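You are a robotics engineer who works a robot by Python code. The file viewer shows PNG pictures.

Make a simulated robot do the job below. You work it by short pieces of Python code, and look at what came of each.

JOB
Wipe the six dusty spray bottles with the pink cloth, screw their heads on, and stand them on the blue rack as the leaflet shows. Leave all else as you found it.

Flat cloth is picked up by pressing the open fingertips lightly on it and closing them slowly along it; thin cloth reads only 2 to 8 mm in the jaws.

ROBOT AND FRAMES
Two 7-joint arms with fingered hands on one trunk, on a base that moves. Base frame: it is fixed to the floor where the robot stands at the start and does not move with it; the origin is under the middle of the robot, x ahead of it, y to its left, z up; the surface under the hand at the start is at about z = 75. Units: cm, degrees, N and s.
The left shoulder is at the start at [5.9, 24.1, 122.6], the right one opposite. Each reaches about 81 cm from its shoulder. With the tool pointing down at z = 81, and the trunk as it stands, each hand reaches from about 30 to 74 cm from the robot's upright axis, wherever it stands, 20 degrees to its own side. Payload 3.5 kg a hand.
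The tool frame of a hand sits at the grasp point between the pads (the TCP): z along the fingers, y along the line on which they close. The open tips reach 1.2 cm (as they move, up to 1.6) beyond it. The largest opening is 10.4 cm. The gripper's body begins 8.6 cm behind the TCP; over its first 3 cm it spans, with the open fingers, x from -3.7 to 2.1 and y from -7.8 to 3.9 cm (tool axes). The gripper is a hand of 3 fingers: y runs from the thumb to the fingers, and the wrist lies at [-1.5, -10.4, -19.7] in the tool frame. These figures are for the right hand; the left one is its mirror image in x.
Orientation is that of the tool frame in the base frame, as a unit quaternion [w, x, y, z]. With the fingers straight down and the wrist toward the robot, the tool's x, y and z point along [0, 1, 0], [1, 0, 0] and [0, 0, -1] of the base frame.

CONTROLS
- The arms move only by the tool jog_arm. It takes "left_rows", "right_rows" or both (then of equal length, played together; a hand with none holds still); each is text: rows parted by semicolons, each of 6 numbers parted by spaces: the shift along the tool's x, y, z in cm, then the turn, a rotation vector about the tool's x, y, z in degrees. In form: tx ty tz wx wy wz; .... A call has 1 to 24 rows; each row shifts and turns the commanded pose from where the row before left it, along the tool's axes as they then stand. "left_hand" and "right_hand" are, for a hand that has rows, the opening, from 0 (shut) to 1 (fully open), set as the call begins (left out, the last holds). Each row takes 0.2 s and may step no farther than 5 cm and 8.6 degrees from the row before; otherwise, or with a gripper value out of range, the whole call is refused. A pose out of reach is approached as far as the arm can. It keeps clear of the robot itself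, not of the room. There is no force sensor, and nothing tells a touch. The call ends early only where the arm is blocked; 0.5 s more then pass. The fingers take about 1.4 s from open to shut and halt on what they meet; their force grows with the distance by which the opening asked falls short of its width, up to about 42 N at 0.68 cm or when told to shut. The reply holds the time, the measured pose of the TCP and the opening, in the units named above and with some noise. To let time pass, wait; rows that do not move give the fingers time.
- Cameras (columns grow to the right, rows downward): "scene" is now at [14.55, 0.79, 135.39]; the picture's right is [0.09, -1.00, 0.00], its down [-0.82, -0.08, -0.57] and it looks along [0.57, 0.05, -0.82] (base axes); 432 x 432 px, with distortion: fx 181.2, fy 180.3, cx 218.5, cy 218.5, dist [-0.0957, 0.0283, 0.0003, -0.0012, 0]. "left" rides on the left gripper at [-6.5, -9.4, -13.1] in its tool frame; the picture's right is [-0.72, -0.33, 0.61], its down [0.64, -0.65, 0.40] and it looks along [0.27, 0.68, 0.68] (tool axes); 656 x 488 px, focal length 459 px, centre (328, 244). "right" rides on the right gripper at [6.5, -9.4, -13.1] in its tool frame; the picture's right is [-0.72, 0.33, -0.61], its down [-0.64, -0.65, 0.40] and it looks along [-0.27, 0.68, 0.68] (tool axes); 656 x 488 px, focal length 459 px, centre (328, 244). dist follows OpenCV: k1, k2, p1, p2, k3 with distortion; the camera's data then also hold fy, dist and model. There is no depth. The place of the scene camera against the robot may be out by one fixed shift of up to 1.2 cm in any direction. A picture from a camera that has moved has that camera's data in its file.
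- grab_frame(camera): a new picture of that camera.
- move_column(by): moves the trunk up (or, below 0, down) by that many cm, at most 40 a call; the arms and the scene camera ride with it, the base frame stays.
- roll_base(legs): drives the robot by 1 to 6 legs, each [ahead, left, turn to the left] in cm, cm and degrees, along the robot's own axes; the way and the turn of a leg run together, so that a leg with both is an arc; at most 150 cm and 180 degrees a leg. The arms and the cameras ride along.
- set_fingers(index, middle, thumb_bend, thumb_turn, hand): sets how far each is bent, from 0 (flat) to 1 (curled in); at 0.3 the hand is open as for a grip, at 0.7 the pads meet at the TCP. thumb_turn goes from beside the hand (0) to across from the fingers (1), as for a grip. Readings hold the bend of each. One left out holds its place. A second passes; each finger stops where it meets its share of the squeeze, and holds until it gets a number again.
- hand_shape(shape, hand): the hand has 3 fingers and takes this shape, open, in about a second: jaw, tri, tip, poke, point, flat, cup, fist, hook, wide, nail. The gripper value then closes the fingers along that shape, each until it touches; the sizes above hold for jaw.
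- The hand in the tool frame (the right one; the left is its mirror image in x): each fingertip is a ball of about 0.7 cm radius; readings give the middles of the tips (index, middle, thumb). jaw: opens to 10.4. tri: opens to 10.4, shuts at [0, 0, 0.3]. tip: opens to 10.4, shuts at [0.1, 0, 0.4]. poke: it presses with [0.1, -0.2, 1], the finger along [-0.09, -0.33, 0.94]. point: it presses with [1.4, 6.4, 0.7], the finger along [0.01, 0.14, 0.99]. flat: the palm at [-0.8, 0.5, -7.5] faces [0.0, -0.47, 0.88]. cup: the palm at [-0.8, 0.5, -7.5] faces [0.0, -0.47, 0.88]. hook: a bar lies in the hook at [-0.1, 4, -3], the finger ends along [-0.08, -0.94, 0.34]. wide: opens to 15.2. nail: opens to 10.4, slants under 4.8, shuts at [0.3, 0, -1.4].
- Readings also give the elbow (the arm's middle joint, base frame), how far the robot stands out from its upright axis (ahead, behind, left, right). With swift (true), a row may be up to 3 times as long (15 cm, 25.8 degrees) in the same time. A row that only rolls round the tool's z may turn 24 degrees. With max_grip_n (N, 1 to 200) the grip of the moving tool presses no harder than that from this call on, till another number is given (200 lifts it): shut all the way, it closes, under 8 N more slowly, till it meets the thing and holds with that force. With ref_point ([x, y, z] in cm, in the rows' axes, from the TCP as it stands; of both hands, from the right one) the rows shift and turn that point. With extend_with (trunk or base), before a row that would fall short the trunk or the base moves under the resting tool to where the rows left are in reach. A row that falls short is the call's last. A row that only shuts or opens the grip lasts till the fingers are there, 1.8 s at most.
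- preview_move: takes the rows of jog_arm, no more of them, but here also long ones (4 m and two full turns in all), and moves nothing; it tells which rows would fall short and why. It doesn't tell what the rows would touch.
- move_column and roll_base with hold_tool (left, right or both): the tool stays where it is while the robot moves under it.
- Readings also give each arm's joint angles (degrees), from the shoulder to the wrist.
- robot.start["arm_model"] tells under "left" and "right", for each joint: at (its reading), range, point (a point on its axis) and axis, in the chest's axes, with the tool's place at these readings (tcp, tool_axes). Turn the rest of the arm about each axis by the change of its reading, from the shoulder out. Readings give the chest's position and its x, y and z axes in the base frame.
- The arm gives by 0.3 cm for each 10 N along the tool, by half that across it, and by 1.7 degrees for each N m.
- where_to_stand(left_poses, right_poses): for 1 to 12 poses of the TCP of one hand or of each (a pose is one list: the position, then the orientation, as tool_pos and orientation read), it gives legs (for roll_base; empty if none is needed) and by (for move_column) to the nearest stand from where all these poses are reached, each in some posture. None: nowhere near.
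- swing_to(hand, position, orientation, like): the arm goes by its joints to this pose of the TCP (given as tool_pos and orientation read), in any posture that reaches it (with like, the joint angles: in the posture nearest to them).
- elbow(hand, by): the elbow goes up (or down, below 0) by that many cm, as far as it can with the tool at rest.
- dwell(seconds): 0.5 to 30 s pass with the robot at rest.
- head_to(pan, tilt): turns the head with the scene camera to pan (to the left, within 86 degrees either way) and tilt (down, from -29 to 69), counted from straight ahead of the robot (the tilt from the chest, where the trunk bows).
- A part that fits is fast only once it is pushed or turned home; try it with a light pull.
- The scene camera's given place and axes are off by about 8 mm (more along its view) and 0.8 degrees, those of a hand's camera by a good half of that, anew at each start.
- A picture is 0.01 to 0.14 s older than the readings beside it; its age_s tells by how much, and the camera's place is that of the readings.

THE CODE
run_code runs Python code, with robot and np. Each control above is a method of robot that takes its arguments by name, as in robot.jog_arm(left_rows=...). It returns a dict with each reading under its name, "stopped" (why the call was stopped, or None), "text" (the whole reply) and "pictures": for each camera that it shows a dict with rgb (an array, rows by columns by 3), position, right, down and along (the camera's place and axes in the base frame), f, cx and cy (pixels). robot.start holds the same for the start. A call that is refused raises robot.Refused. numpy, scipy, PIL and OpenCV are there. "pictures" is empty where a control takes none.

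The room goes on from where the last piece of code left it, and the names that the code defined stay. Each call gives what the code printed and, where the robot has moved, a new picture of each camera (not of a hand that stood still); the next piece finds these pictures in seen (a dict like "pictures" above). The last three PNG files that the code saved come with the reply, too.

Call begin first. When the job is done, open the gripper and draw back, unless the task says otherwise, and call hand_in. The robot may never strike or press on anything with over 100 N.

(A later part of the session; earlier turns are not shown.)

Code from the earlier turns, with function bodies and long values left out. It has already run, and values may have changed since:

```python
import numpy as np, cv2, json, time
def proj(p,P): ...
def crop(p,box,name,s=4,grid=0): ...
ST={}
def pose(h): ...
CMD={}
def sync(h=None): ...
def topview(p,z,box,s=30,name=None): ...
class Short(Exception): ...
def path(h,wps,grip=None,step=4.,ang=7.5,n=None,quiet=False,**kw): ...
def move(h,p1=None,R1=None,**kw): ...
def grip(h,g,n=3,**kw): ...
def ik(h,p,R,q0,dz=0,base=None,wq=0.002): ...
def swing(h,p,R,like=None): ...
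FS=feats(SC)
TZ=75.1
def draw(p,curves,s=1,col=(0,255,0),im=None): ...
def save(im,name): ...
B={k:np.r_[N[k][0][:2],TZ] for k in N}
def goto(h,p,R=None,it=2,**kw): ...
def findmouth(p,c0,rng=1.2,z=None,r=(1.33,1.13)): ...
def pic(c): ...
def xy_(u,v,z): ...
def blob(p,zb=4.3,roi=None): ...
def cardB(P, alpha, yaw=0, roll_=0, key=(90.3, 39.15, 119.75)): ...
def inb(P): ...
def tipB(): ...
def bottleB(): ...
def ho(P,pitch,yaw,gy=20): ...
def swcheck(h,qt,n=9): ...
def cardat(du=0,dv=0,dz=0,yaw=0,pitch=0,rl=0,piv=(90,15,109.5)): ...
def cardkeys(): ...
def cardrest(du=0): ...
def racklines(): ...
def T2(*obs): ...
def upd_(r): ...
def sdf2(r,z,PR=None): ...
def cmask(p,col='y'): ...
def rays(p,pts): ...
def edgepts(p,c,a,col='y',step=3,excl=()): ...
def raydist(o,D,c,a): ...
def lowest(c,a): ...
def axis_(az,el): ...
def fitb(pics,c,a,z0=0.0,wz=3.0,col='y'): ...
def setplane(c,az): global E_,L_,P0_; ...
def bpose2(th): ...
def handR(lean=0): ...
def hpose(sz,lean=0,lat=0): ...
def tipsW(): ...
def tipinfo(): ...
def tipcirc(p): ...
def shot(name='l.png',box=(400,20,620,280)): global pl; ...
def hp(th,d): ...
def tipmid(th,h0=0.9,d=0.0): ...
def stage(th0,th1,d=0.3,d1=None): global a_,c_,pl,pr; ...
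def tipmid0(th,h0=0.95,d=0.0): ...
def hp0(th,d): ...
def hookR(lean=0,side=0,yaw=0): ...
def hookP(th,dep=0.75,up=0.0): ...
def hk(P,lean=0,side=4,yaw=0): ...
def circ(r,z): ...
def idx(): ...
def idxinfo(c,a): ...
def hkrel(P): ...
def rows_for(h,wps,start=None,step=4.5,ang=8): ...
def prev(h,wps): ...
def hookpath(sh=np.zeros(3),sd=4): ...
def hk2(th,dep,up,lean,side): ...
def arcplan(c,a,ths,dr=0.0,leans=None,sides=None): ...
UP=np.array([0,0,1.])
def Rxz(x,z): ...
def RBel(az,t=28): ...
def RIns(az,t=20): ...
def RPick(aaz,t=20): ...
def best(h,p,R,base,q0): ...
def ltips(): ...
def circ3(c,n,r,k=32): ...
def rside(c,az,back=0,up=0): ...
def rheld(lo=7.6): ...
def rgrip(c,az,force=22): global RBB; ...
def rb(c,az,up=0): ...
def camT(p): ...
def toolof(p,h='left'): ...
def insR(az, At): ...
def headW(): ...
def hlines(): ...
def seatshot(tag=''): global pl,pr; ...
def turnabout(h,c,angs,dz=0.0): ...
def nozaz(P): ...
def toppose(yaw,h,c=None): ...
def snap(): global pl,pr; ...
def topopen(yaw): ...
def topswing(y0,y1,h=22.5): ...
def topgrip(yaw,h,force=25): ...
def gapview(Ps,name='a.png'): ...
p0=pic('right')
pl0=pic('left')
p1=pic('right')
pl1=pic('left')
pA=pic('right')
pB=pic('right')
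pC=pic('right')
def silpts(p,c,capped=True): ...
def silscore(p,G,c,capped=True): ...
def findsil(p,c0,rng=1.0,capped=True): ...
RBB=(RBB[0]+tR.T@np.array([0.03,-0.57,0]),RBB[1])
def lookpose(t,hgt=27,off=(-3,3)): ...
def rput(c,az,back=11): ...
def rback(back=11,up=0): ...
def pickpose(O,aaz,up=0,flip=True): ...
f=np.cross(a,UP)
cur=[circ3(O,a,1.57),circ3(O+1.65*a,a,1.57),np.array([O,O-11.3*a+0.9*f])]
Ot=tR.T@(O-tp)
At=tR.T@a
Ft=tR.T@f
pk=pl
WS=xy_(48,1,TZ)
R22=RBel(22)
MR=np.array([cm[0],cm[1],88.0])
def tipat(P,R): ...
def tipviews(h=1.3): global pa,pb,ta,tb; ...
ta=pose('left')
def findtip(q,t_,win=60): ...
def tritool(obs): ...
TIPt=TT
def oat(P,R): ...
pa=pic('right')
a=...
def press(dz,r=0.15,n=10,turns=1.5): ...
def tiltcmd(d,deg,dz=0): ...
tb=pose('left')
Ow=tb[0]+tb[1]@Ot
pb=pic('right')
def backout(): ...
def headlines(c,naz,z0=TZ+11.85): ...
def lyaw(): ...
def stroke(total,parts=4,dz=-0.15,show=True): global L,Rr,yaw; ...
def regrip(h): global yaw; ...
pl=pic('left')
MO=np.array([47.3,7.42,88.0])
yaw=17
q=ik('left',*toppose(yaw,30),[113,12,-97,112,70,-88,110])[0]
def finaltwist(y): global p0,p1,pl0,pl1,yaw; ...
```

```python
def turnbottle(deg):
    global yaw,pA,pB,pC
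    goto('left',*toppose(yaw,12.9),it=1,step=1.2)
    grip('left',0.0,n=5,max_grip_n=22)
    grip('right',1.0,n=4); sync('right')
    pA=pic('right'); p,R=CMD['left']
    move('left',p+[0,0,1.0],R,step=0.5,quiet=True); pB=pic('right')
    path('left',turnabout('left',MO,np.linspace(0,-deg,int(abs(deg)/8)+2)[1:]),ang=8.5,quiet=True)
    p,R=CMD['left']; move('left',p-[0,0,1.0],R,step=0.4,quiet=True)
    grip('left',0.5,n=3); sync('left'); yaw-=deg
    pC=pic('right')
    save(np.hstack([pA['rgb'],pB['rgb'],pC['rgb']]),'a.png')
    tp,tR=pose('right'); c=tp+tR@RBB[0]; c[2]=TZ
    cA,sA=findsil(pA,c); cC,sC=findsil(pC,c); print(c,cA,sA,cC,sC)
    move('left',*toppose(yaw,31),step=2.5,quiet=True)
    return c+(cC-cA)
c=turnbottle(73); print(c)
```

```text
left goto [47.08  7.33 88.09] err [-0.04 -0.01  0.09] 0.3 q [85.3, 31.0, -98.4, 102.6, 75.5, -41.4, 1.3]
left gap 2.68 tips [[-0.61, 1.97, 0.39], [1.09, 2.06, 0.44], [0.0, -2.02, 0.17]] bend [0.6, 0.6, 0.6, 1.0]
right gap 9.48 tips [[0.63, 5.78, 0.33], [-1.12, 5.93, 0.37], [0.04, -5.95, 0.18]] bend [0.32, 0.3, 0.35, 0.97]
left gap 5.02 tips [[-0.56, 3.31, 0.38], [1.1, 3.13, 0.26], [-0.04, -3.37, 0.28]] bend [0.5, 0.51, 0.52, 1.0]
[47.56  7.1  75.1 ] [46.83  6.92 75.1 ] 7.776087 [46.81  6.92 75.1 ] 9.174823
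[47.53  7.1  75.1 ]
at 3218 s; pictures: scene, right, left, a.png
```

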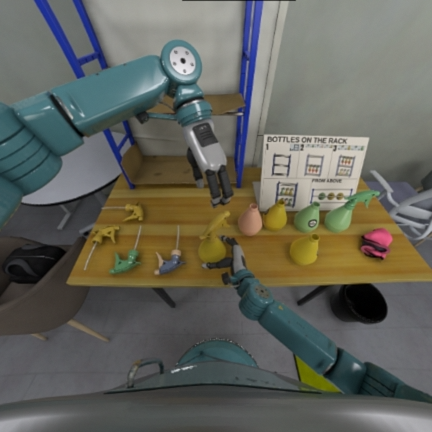

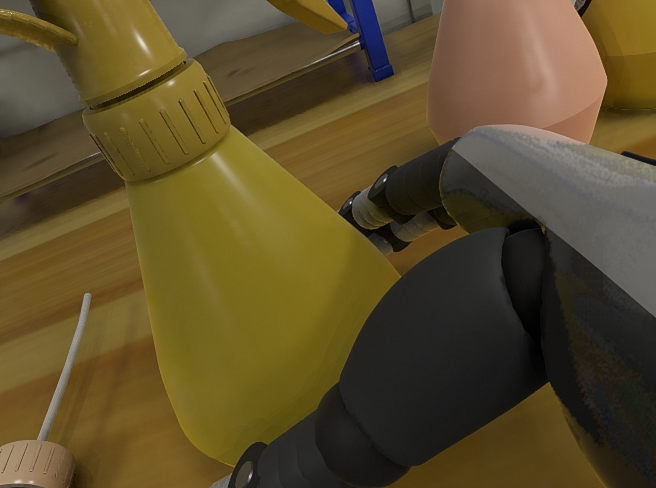

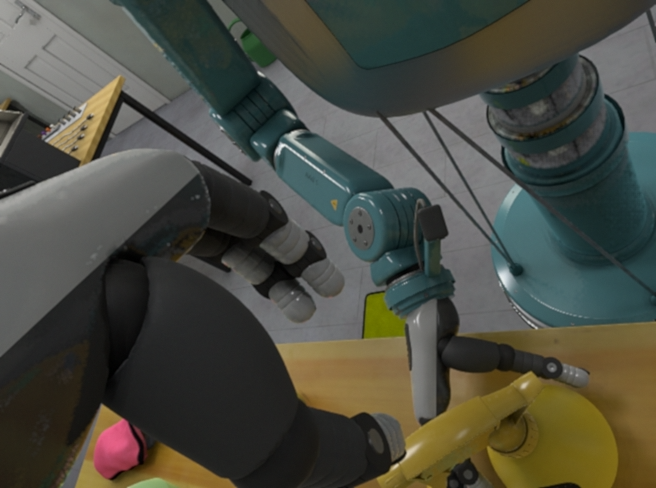

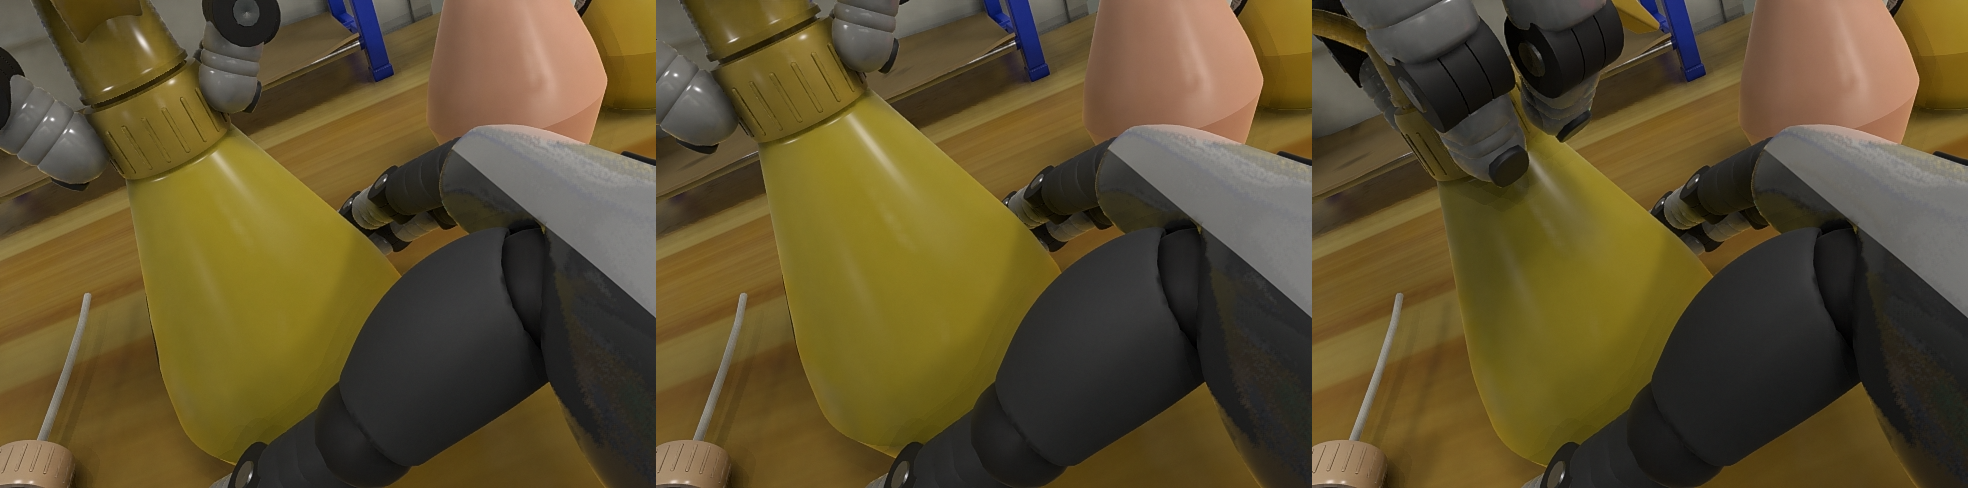

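```python
grip('right',0.0,n=4,max_grip_n=22); rheld()
tp,tR=pose('right'); RBB=(tR.T@(c-tp),tR.T@UP); print(RBB)
p,R=lookpose([58,40])
LHOME=(np.array([55.5,34.5,101.]),lookpose([65,21])[1])
swing('left',*LHOME,like=[88,39,-67,67,80,-92,24])
P2=xy_(61,-63,TZ)
wps=[rb(c,68,16),rb(xy_(49,-22,TZ),48,16),rb(xy_(47,-45,TZ),32,16),rb(xy_(48,-63,TZ),32,16),rb(P2,32,10),rb(P2,32,0)]
print(prev('right',wps))
```

```text
right gap 8.55 tips [[0.62, 4.98, 0.5], [-1.06, 4.69, 0.39], [-0.07, -4.81, 0.28]] bend [0.37, 0.39, 0.37, 0.98]
(array([-3.07, -0.07,  1.78]), array([ 0.89,  0.01, -0.46]))
left swung to [ 55.61  34.42 100.99] (array([ 0.11, -0.08, -0.01]), np.float64(0.13220877520899646)) [88.8, 38.9, -68.3, 66.9, 80.8, -91.8, 23.7]
right hand would fall short: row 6 (row 6: the arm is stretched; short by 0.8 cm and 0.0 degrees; the last pose is in reach with the trunk moved by -10.0 cm; with extend_with the robot looks for a place from which the rows are in reach)
right fingertips at the last pose, as now bent (base frame): [[71.7, -58.8, 79.1], [70.8, -59
at 3225 s; pictures: scene, right, left
```

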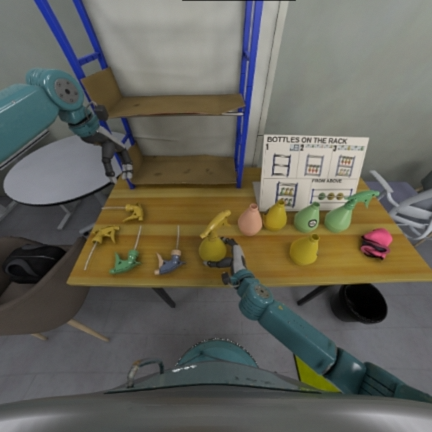

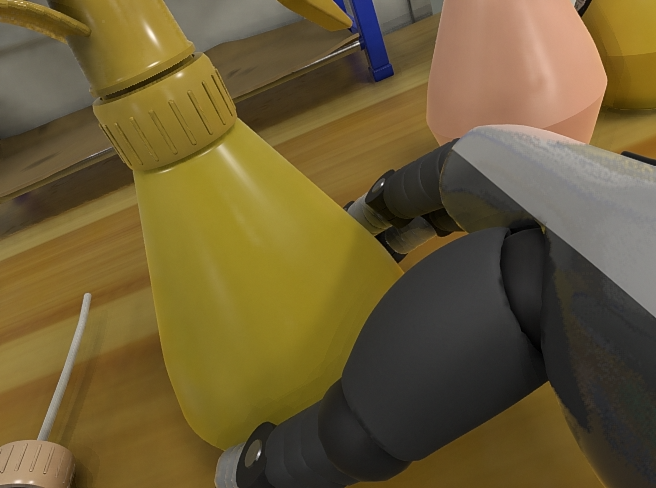

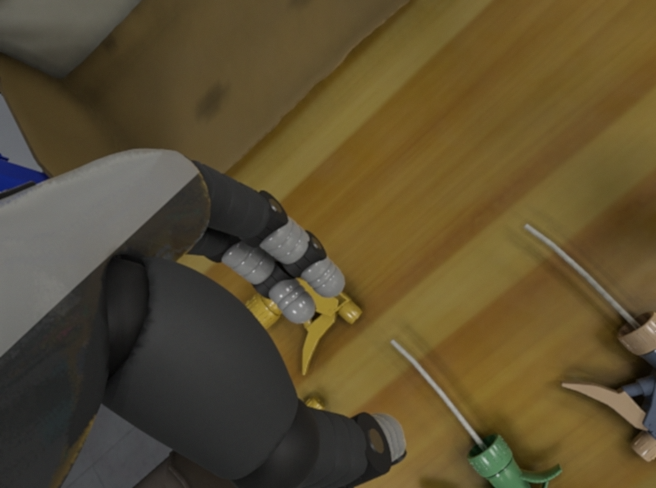

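```python
P2=xy_(60.5,-62.5,TZ)
wps=[rb(c,68,16),rb(xy_(49,-22,TZ),48,16),rb(xy_(47,-45,TZ),28,16),rb(xy_(48,-63,TZ),20,16),rb(P2,20,10)]
r=prev('right',wps+[rb(P2,20,-0.3)]); print(r)
```

```text
every row is in reach
right fingertips at the last pose, as now bent (base frame): [[70.2, -58.9, 78.8], [69.3, -59.0, 77.4], [66.5, -50.0, 78.4]]
at 3225 s; pictures: scene
```

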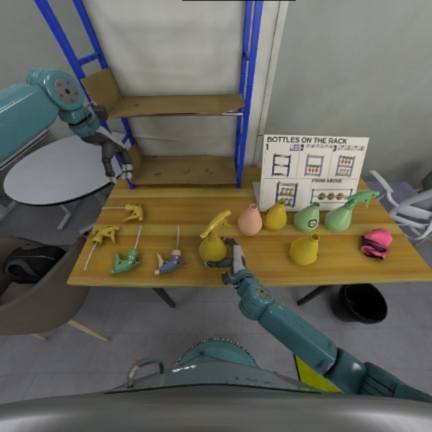

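```python
sync('right'); move('right',*rb(c,68,2),step=1.0,quiet=True); rheld()
path('right',wps,step=3,quiet=True); rheld(); sync('right')
move('right',*rb(P2,20,4),step=2,quiet=True)
print(ST['right_finger_gap'],ST['right_joint angles'])
crop(pic('scene'),(280,150,432,300),'a.png',6,20)
```

```text
8.25 [20.3, 47.5, -11.2, 56.8, -7.5, -10.5, 134.5]
at 3235 s; pictures: scene, right, a.png
```

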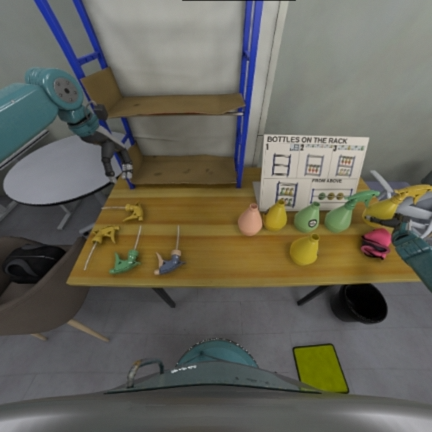

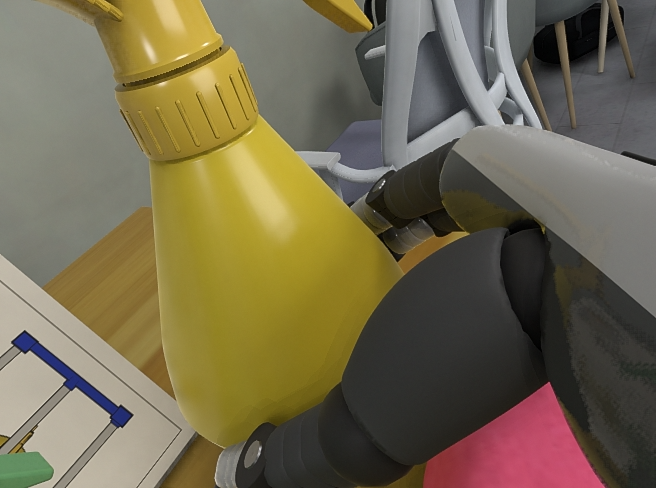

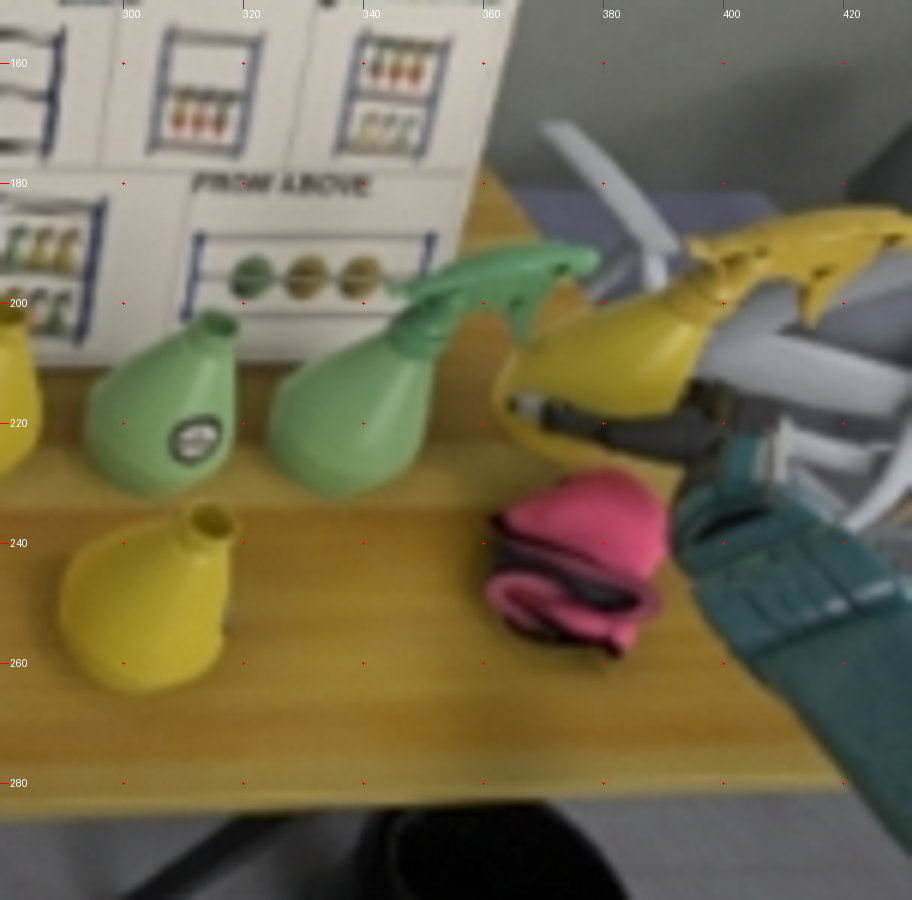

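```python
cc=rput(P2,20)
B['y1']=np.array([cc[0],cc[1],TZ]); AZ={'g1':32,'y1':20}
pr=pic('right')
rback(10)
pr2=pic('right')
save(np.hstack([pr['rgb'],pr2['rgb']]),'a.png')
```

```text
right goto [ 67.68 -54.42  79.21] err [-0.17 -0.   -0.04] 0.2 q [23.8, 40.6, -5.5, 45.3, -13.6, -2.1, 130.6]
put at [ 67.97 -54.32  75.03] [ 60.52 -62.52  75.03]
right gap 10.08 tips [[0.61, 5.79, 0.27], [-1.04, 5.78, 0.37], [0.0, -5.96, 0.16]] bend [0.31, 0.31, 0.33, 0.97]
at 3247 s; pictures: scene, right, a.png
```

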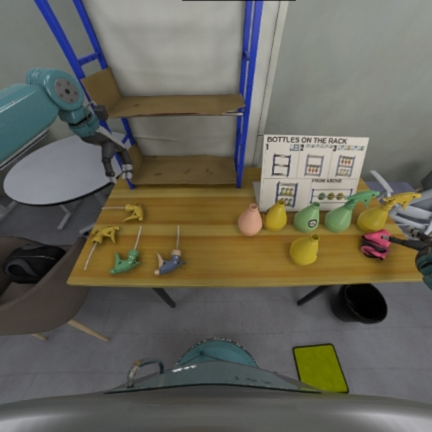

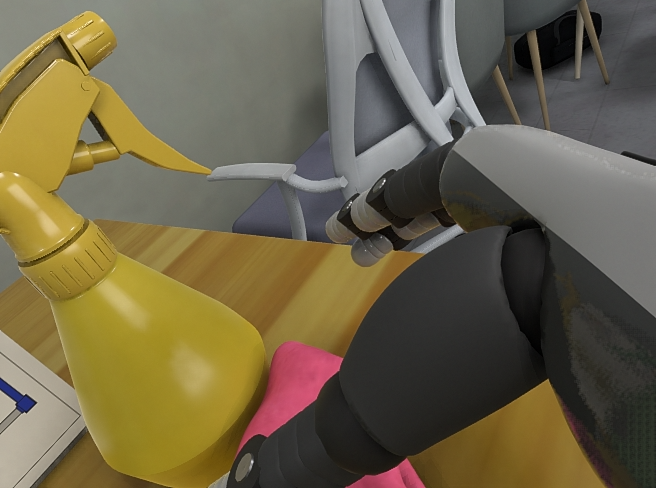

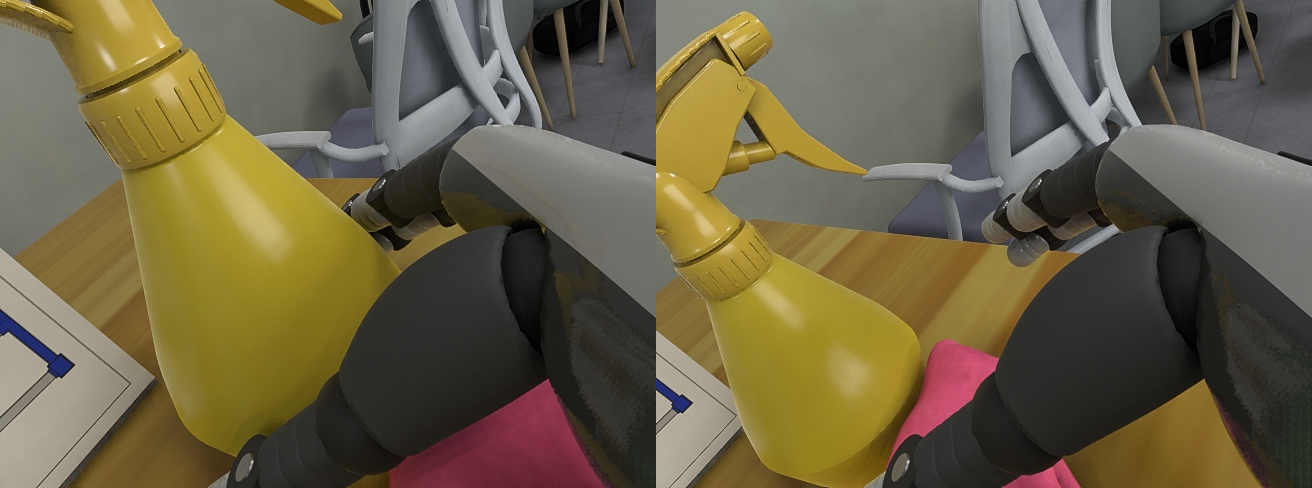

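```python
p,R=CMD['right']
c=B['y3']
path('right',[(p+[-3,0,4],R),(xy_(40,-55,86),R22),(xy_(39,-40,84),R22),rside(c,22,9,0)],step=3,quiet=True); sync('right')
pr=pic('right'); cm,s=findmouth(pr,c); print(cm,s,c)
move('left',*lookpose([60,44],off=(-5,3)),step=3,quiet=True); sync('left')
pl=pic('left')
topview(pl,76.6,(48,72,30,62),s=35,name='a.png')
```

```text
[ 51.36 -23.72  75.1 ] 16.0 [ 51.32 -23.74  75.1 ]
Traceback (most recent call last):
  File "code392", line 5, in <module>
    move('left',*lookpose([60,44],off=(-5,3)),step=3,quiet=True); sync('left')
    ~~~~^^^^^^^^^^^^^^^^^^^^^^^^^^^^^^^^^^^^^^^^^^^^^^^^^^^^^^^^
Short: chunk 0: left hand would fall short: row 7, 8 (row 7: the arm is stretched; short by 0.6 cm and 0.0 degrees; the last pose is in reach with the trunk moved by -5.0 cm; with extend_with the robot looks for a place from which the rows are in reach)
left fingertips at the last pose, as now bent (base frame): [[60.5, 51.0, 85.4], [60.3, 52.7, 85.3], [54.4, 51.5, 88.2]]
at 3255 s; pictures: scene, right
```

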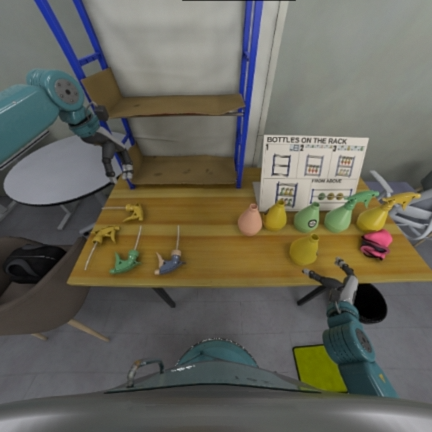

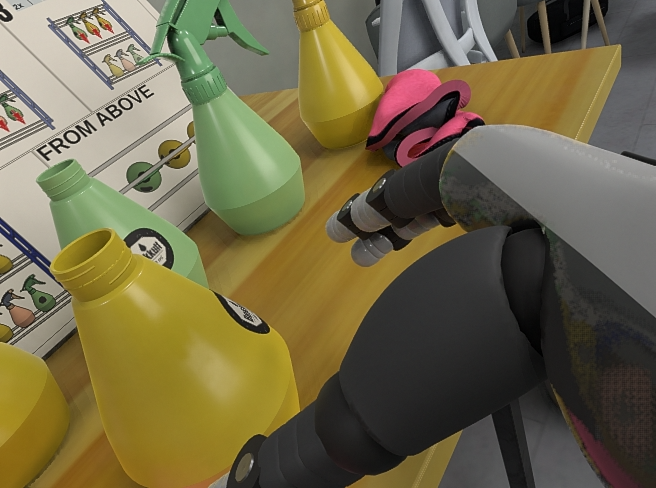

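```python
def towork(cm,az,mid):
    global MR,MO,pr,c
    c=np.array([cm[0],cm[1],TZ]); rgrip(c,az)
    path('right',[rb(c,az,2)]+[rb(xy_(u,v,TZ),a,2) for u,v,a in mid]+[rb(WS,68,2)],step=2.2,quiet=True); sync('right'); rheld()
    goto('right',*rb(WS,68,0.6),it=1,step=0.8)
    p,R=CMD['right']; move('right',p-[0,0,0.7],R,step=0.25,quiet=True)
    tp,tR=pose('right'); c=tp+tR@RBB[0]; print(c,ST['right_finger_gap'])
    pr=pic('right'); cm,s=findmouth(pr,[c[0],c[1],TZ]); print(cm,s)
    MR=np.array([cm[0],cm[1],88.0]); MO=MR+[-0.4,0.12,0]
towork(cm,22,[(47.5,-18,25),(47.5,-8,45)])
move('left',*lookpose([60,44],off=(-8,0)),step=3,quiet=True); sync('left')
pl=pic('left')
topview(pl,76.6,(48,72,30,62),s=35,name='a.png')
```

```text
right goto [ 51.12 -23.7   78.95] err [-0.2   0.04  0.08] 0.3 q [-14.4, 13.2, -10.1, 109.4, -53.2, -42.1, 143.2]
right gap 8.07 tips [[0.71, 4.83, 0.43], [-1.2, 4.73, 0.39], [-0.03, -4.87, 0.31]] bend [0.39, 0.4, 0.39, 0.98]
right goto [47.48  6.98 79.63] err [0.18 0.07 0.07] 0.2 q [6.7, 14.8, -46.4, 100.9, -39.3, -34.3, 126.5]
[47.66  7.09 75.01] 8.03
[47.08  6.61 75.1 ] 15.13130279057114
at 3271 s; pictures: scene, right, left, a.png
```

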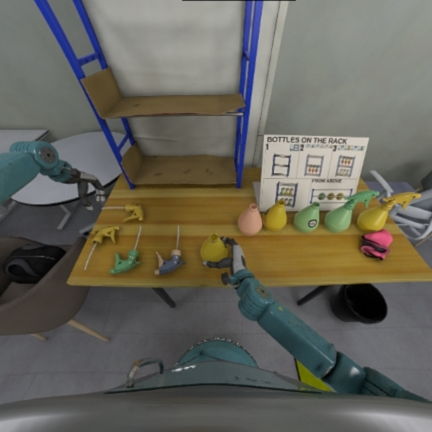

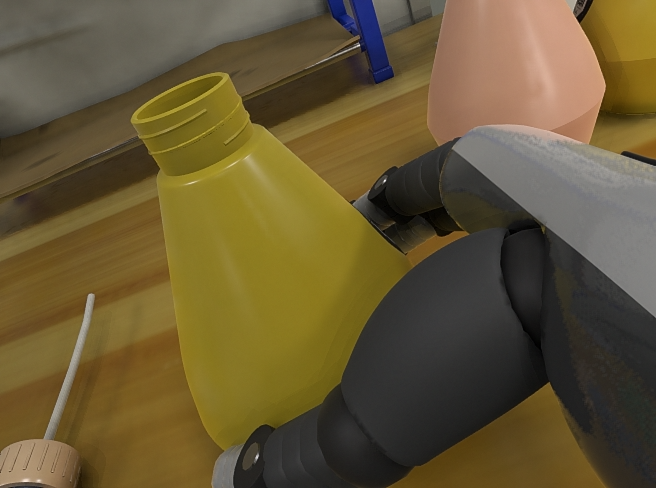

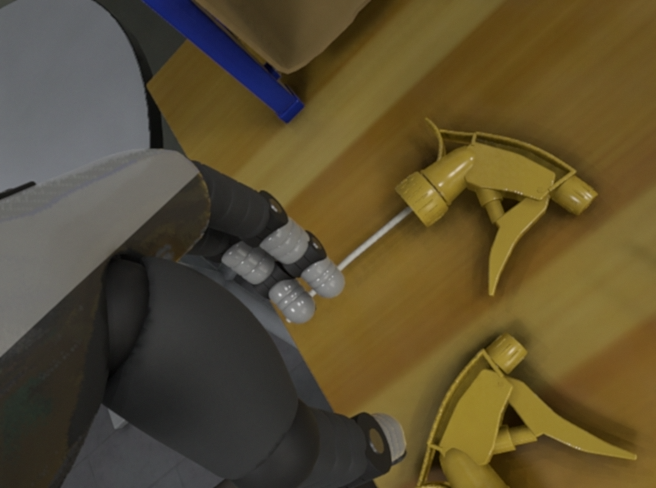

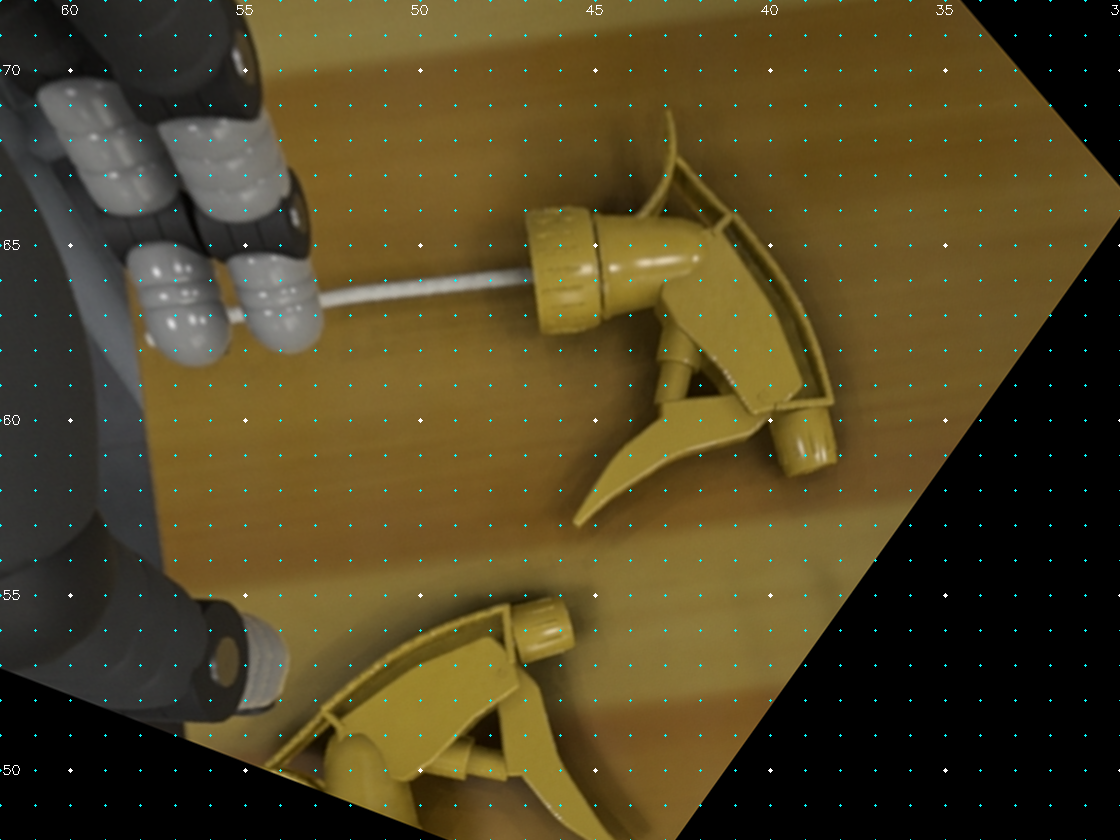

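```python
def settle():
    global MR,MO,RBB,pr
    grip('right',1.0,n=4); sync('right')
    pr=pic('right'); cm,s=findmouth(pr,[MR[0],MR[1],TZ]); print('free',cm,s)
    c=np.array([cm[0],cm[1],TZ])-0.15*axis_(68,0)
    goto('right',*rside(c,68),it=1,step=0.5)
    grip('right',0.0,n=5,max_grip_n=22); rheld()
    pr=pic('right'); cm,s=findmouth(pr,[c[0],c[1],TZ]); print('held',cm,s)
    tp,tR=pose('right'); c=np.array([cm[0],cm[1],TZ]); RBB=(tR.T@(c-tp),tR.T@UP); print(RBB)
    MR=np.array([cm[0],cm[1],88.0]); MO=MR+[-0.4,0.12,0]
settle()
O=np.array([64.23,46.71,76.7]); aaz=-83.5
print(prev('left',[pickpose(O,aaz,9),pickpose(O,aaz,0)]))
```

```text
right gap 9.72 tips [[0.54, 5.88, 0.31], [-1.07, 5.89, 0.4], [0.02, -5.98, 0.16]] bend [0.3, 0.3, 0.33, 0.97]
free [46.94  6.57 75.1 ] 14.940427539997636
right goto [46.88  6.41 79.  ] err [0.01 0.02 0.13] 0.2 q [5.6, 15.6, -46.6, 100.5, -41.8, -33.3, 129.0]
right gap 7.95 tips [[0.71, 4.88, 0.41], [-1.18, 4.78, 0.32], [-0.03, -4.82, 0.26]] bend [0.38, 0.39, 0.41, 0.99]
held [47.1   6.85 75.1 ] 16.0
(array([-3.23,  0.05,  2.26]), array([ 0.88,  0.  , -0.47]))
every row is in reach
left fingertips at the last pose, as now bent (base frame): [[67.8, 45.4, 76.6], [67.5, 46.9, 77.2], [61.1, 45.1, 76.9]]
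at 3285 s; pictures: scene, right
```

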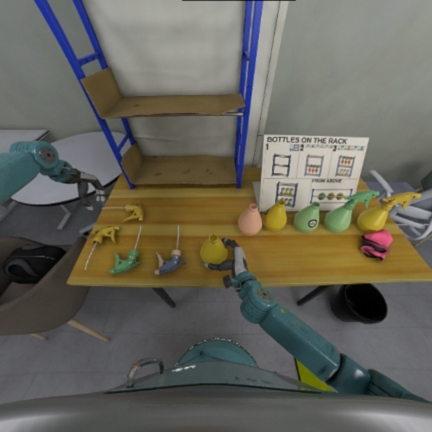

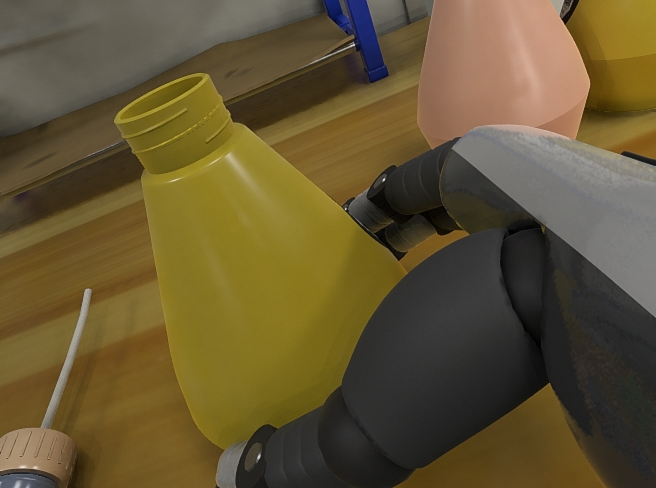

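```python
def prepick(O,aaz):
    global pl,cur,a,f
    grip('left',0.5,n=1)
    move('left',*pickpose(O,aaz,9),step=3,quiet=True); sync('left')
    goto('left',*pickpose(O,aaz,3.0),it=1,step=2)
    pl=pic('left'); a=axis_(aaz,0); f=np.cross(a,UP)*FS
    cur=[circ3(O,a,1.57),circ3(O+1.65*a,a,1.57),np.array([O,O-11.3*a+0.9*f]),np.array([O+4*f+3*a,O+7.1*f+0.4*a]),np.array([O-4.05*f+4.3*a,O-2*f+4*a])]
    save(np.array(draw(pl,cur,s=2)),'a.png')
def dopick(O,aaz,away=(-4,0,17)):
    global Ot,At,TIPt,Ft,pk,pl
    goto('left',*pickpose(O,aaz,0),it=1,step=1.2)
    grip('left',0.0,n=5,max_grip_n=15)
    pk=pic('left'); tp,tR=pose('left')
    Ot=tR.T@(O-tp); At=tR.T@a; TIPt=tR.T@(O-11.05*a+0.75*f-[0,0,0.1]-tp); Ft=tR.T@f; print(Ot,At,TIPt)
    if not 1.9<ST['left_finger_gap']<3.0: raise Short('gap')
    sync('left'); p,R=CMD['left']
    move('left',p+[0,0,3],R,step=1.0,quiet=True)
    move('left',p+away,R,step=2.5,quiet=True)
    pl=pic('left'); print(ST['left_finger_gap'])
    save(np.hstack([np.array(draw(pk,cur)),pl['rgb']]),'a.png')
FS=1
prepick(O,aaz)
```

```text
left gap 5.02 tips [[-0.56, 3.31, 0.38], [1.1, 3.13, 0.26], [-0.04, -3.37, 0.28]] bend [0.5, 0.51, 0.52, 1.0]
left goto [64.46 45.23 79.82] err [ 0.09 -0.29 -0.18] 0.2 q [68.9, 31.5, -77.2, 50.1, 34.9, -46.4, 31.3]
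at 3290 s; pictures: scene, left, a.png
```

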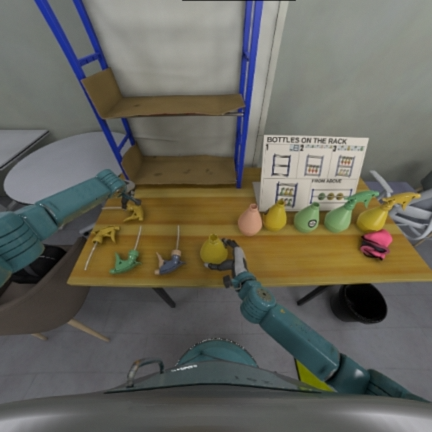

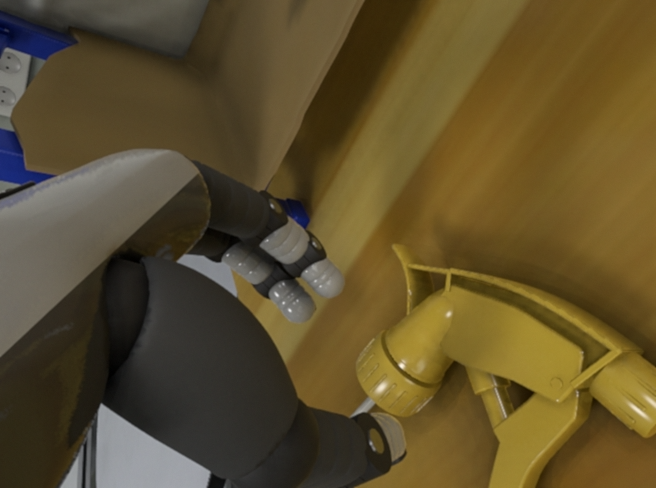

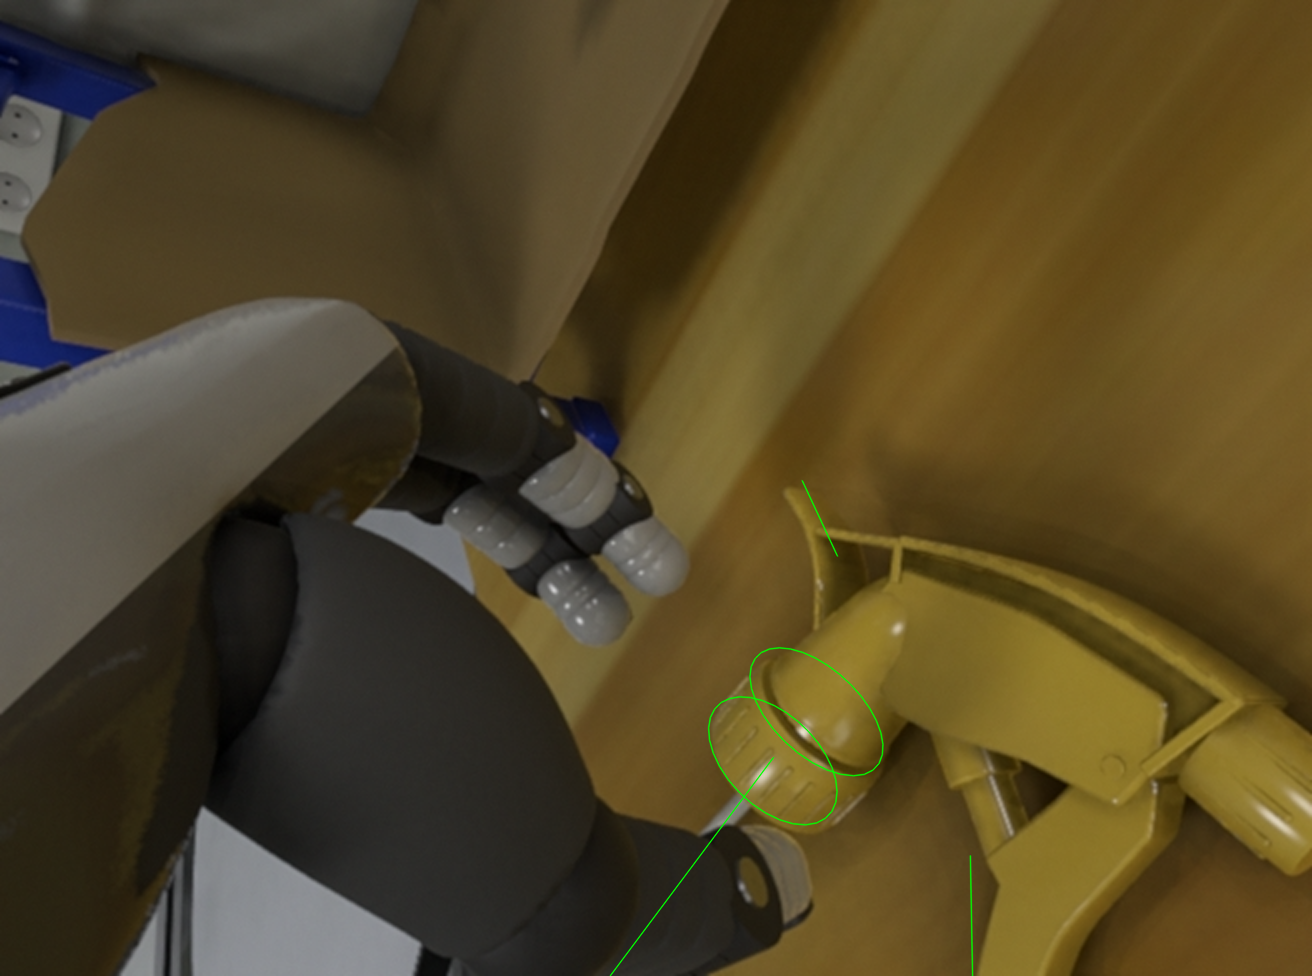

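```python
O=O+0.1*f
dopick(O,aaz,away=(-6,-6,17))
RI=insR(-65,At)
move('left',np.array([54,27,102.]),RI,step=3,ang=6,quiet=True); print(ST['left_joint angles'],ST['left_finger_gap'])
```

```text
left goto [64.18 45.35 77.2 ] err [-0.09 -0.16  0.2 ] 0.4 q [66.5, 28.7, -76.8, 43.6, 34.8, -41.1, 30.0]
left gap 2.68 tips [[-0.65, 2.03, 0.39], [1.08, 1.95, 0.34], [-0.05, -2.17, 0.28]] bend [0.6, 0.61, 0.59, 1.0]
[1.12 0.09 0.93] [-0.94  0.01 -0.34] [11.48 -0.73  4.75]
2.68
[35.8, 65.0, -42.3, 114.0, 44.7, -15.4, 99.4] 2.68
at 3302 s; pictures: scene, left, a.png
```

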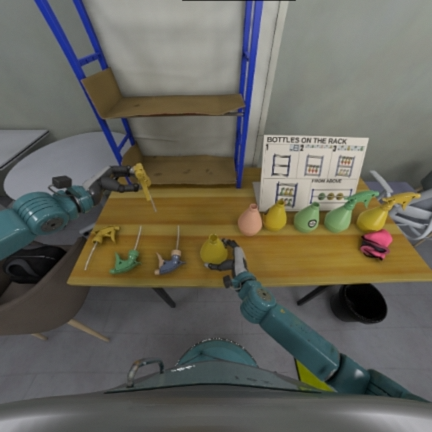

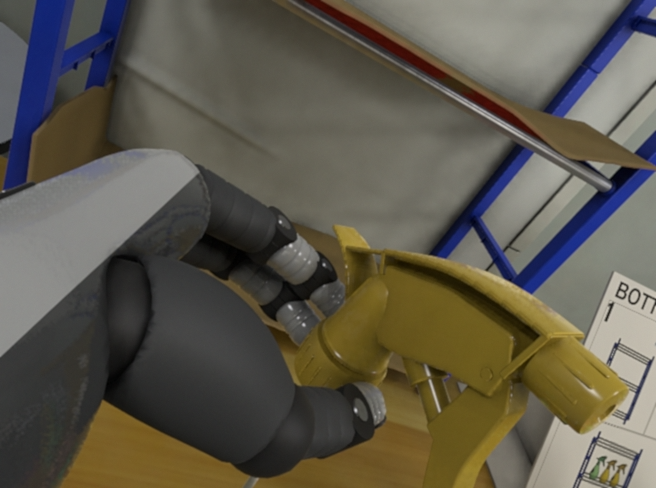

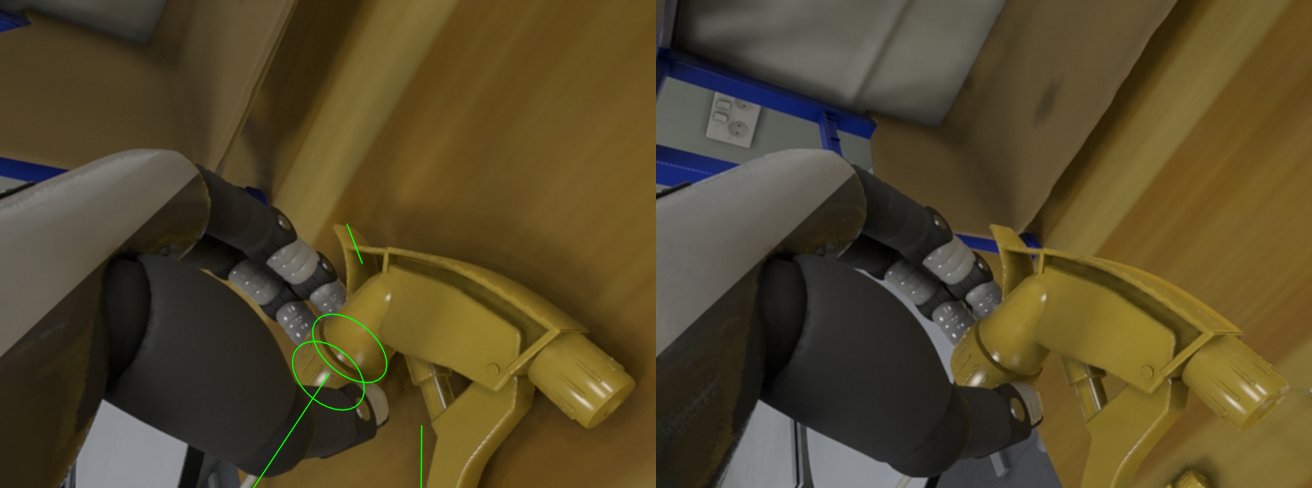

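```python
def tipviews():
    global pa,pb,ta,tb
    move('left',*tipat(MR+[-1.5,6,3],RI),step=3,quiet=True); sync('left')
    move('left',*tipat(MR+[-1.0,2.9,0.0],RI),step=2,quiet=True); pb=pic('right'); tb=pose('left')
    path('left',[tipat(MR+[-1.0,2.9,1.4],RI),tipat(MR+[0.9,-2.9,1.4],RI),tipat(MR+[0.9,-2.9,-0.3],RI)],step=2,quiet=True); pa=pic('right'); ta=pose('left')
    for q,t_,n in ((pa,ta,'a.png'),(pb,tb,'b.png')):
        u,v=proj(q,t_[0]+t_[1]@TIPt)[:2]; print(u,v); u=int(max(0,round((u-60)/10)*10)); v=int(max(0,round((v-50)/10)*10))
        crop(q,(u,v,u+130,v+90),n,6,10)
tipviews()
```

```text
271.2694617036348 58.67338037315838
52.73277505975108 152.27334749381447
at 3307 s; pictures: scene, left, a.png, b.png
```

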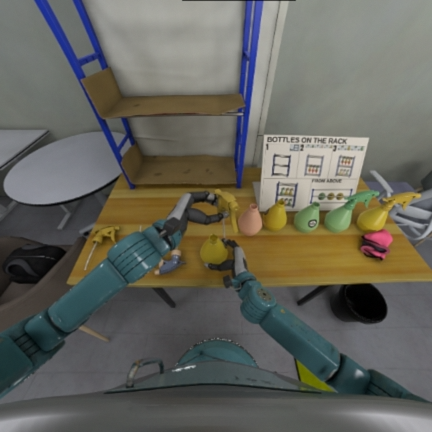

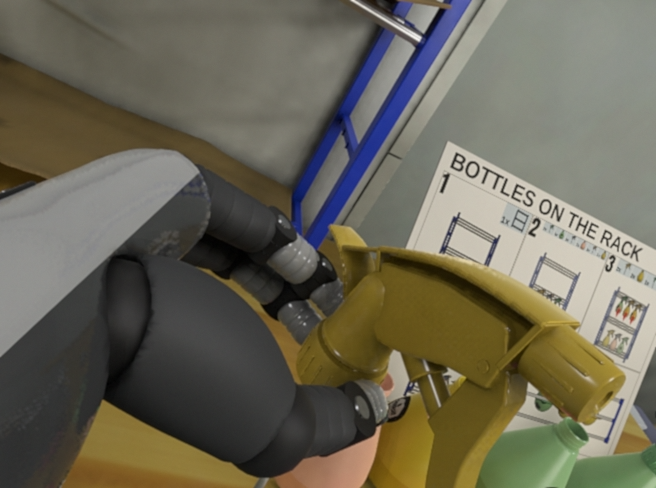

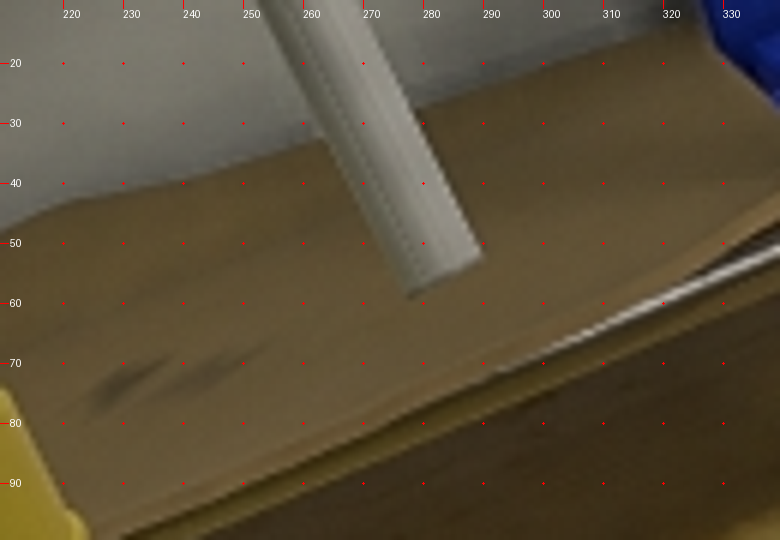

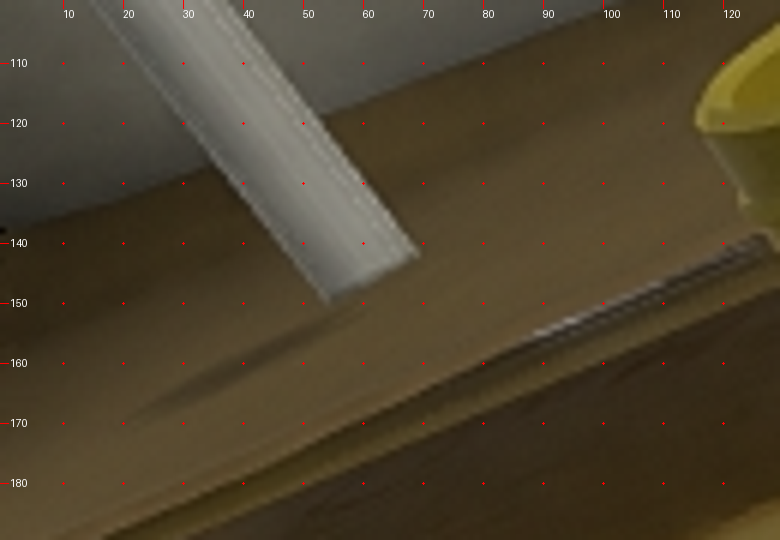

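```python
def feed(ua,ub,az=-65):
    global TIPt,At,RI,pa,pb,tb
    TT,res=tritool([(pa,ta,*ua),(pb,tb,*ub)])
    d=RI@(TT-TIPt); print(TT,res,d)
    d=d-[0.4,-0.12,0]; d[2]=0
    At=At-RI.T@d/11; At/=np.linalg.norm(At); print('tilt',np.degrees(np.linalg.norm(d)/11))
    TIPt=TT
    move('left',*tipat(MR+[0.9,-2.9,1.2],RI),step=2,quiet=True)
    RI=insR(az,At)
    move('left',*tipat(MR+[0,0,1.2],RI),step=1.5,quiet=True); sync('left')
    goto('left',*tipat(MR+[0,0,0.5],RI),it=1,step=1)
    move('left',*tipat(MR+[0,0,-1.0],RI),step=0.8,quiet=True); pa=pic('right')
    move('left',*oat(MO+[0,0,2.0],RI),step=1.2,quiet=True); sync('left')
    goto('left',*oat(MO+[0,0,0.7],RI),it=1,step=0.8)
    lookcollar()
def lookcollar():
    global pb,tb,Ow
    pb=pic('right'); tb=pose('left'); Ow=tb[0]+tb[1]@Ot; print(Ow)
    c_=np.array([MR[0],MR[1],Ow[2]])
    im=np.array(draw(pb,[circ3(MR,UP,1.33),circ3(c_,UP,1.62),np.array([MR,MR+[0,0,2.]])],s=5))[0:1000,200:1400]
    save(im,'a.png')
feed((283.5,55.5),(61.5,146))
```

```text
[11.36 -0.93  5.02] [0.05, 0.05] [-0.06 -0.34  0.02]
tilt 2.65498337855878
left goto [ 46.84   7.73 100.92] err [-0.16 -0.03  0.  ] 0.1 q [21.9, 33.6, -42.4, 134.5, 2.2, -48.1, 109.1]
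left goto [46.42  7.48 90.  ] err [ 0.06  0.12 -0.06] 0.5 q [9.1, 29.5, -41.9, 118.2, -10.9, -26.3, 110.4]
[46.77  7.08 88.64]
at 3317 s; pictures: scene, left, a.png
```

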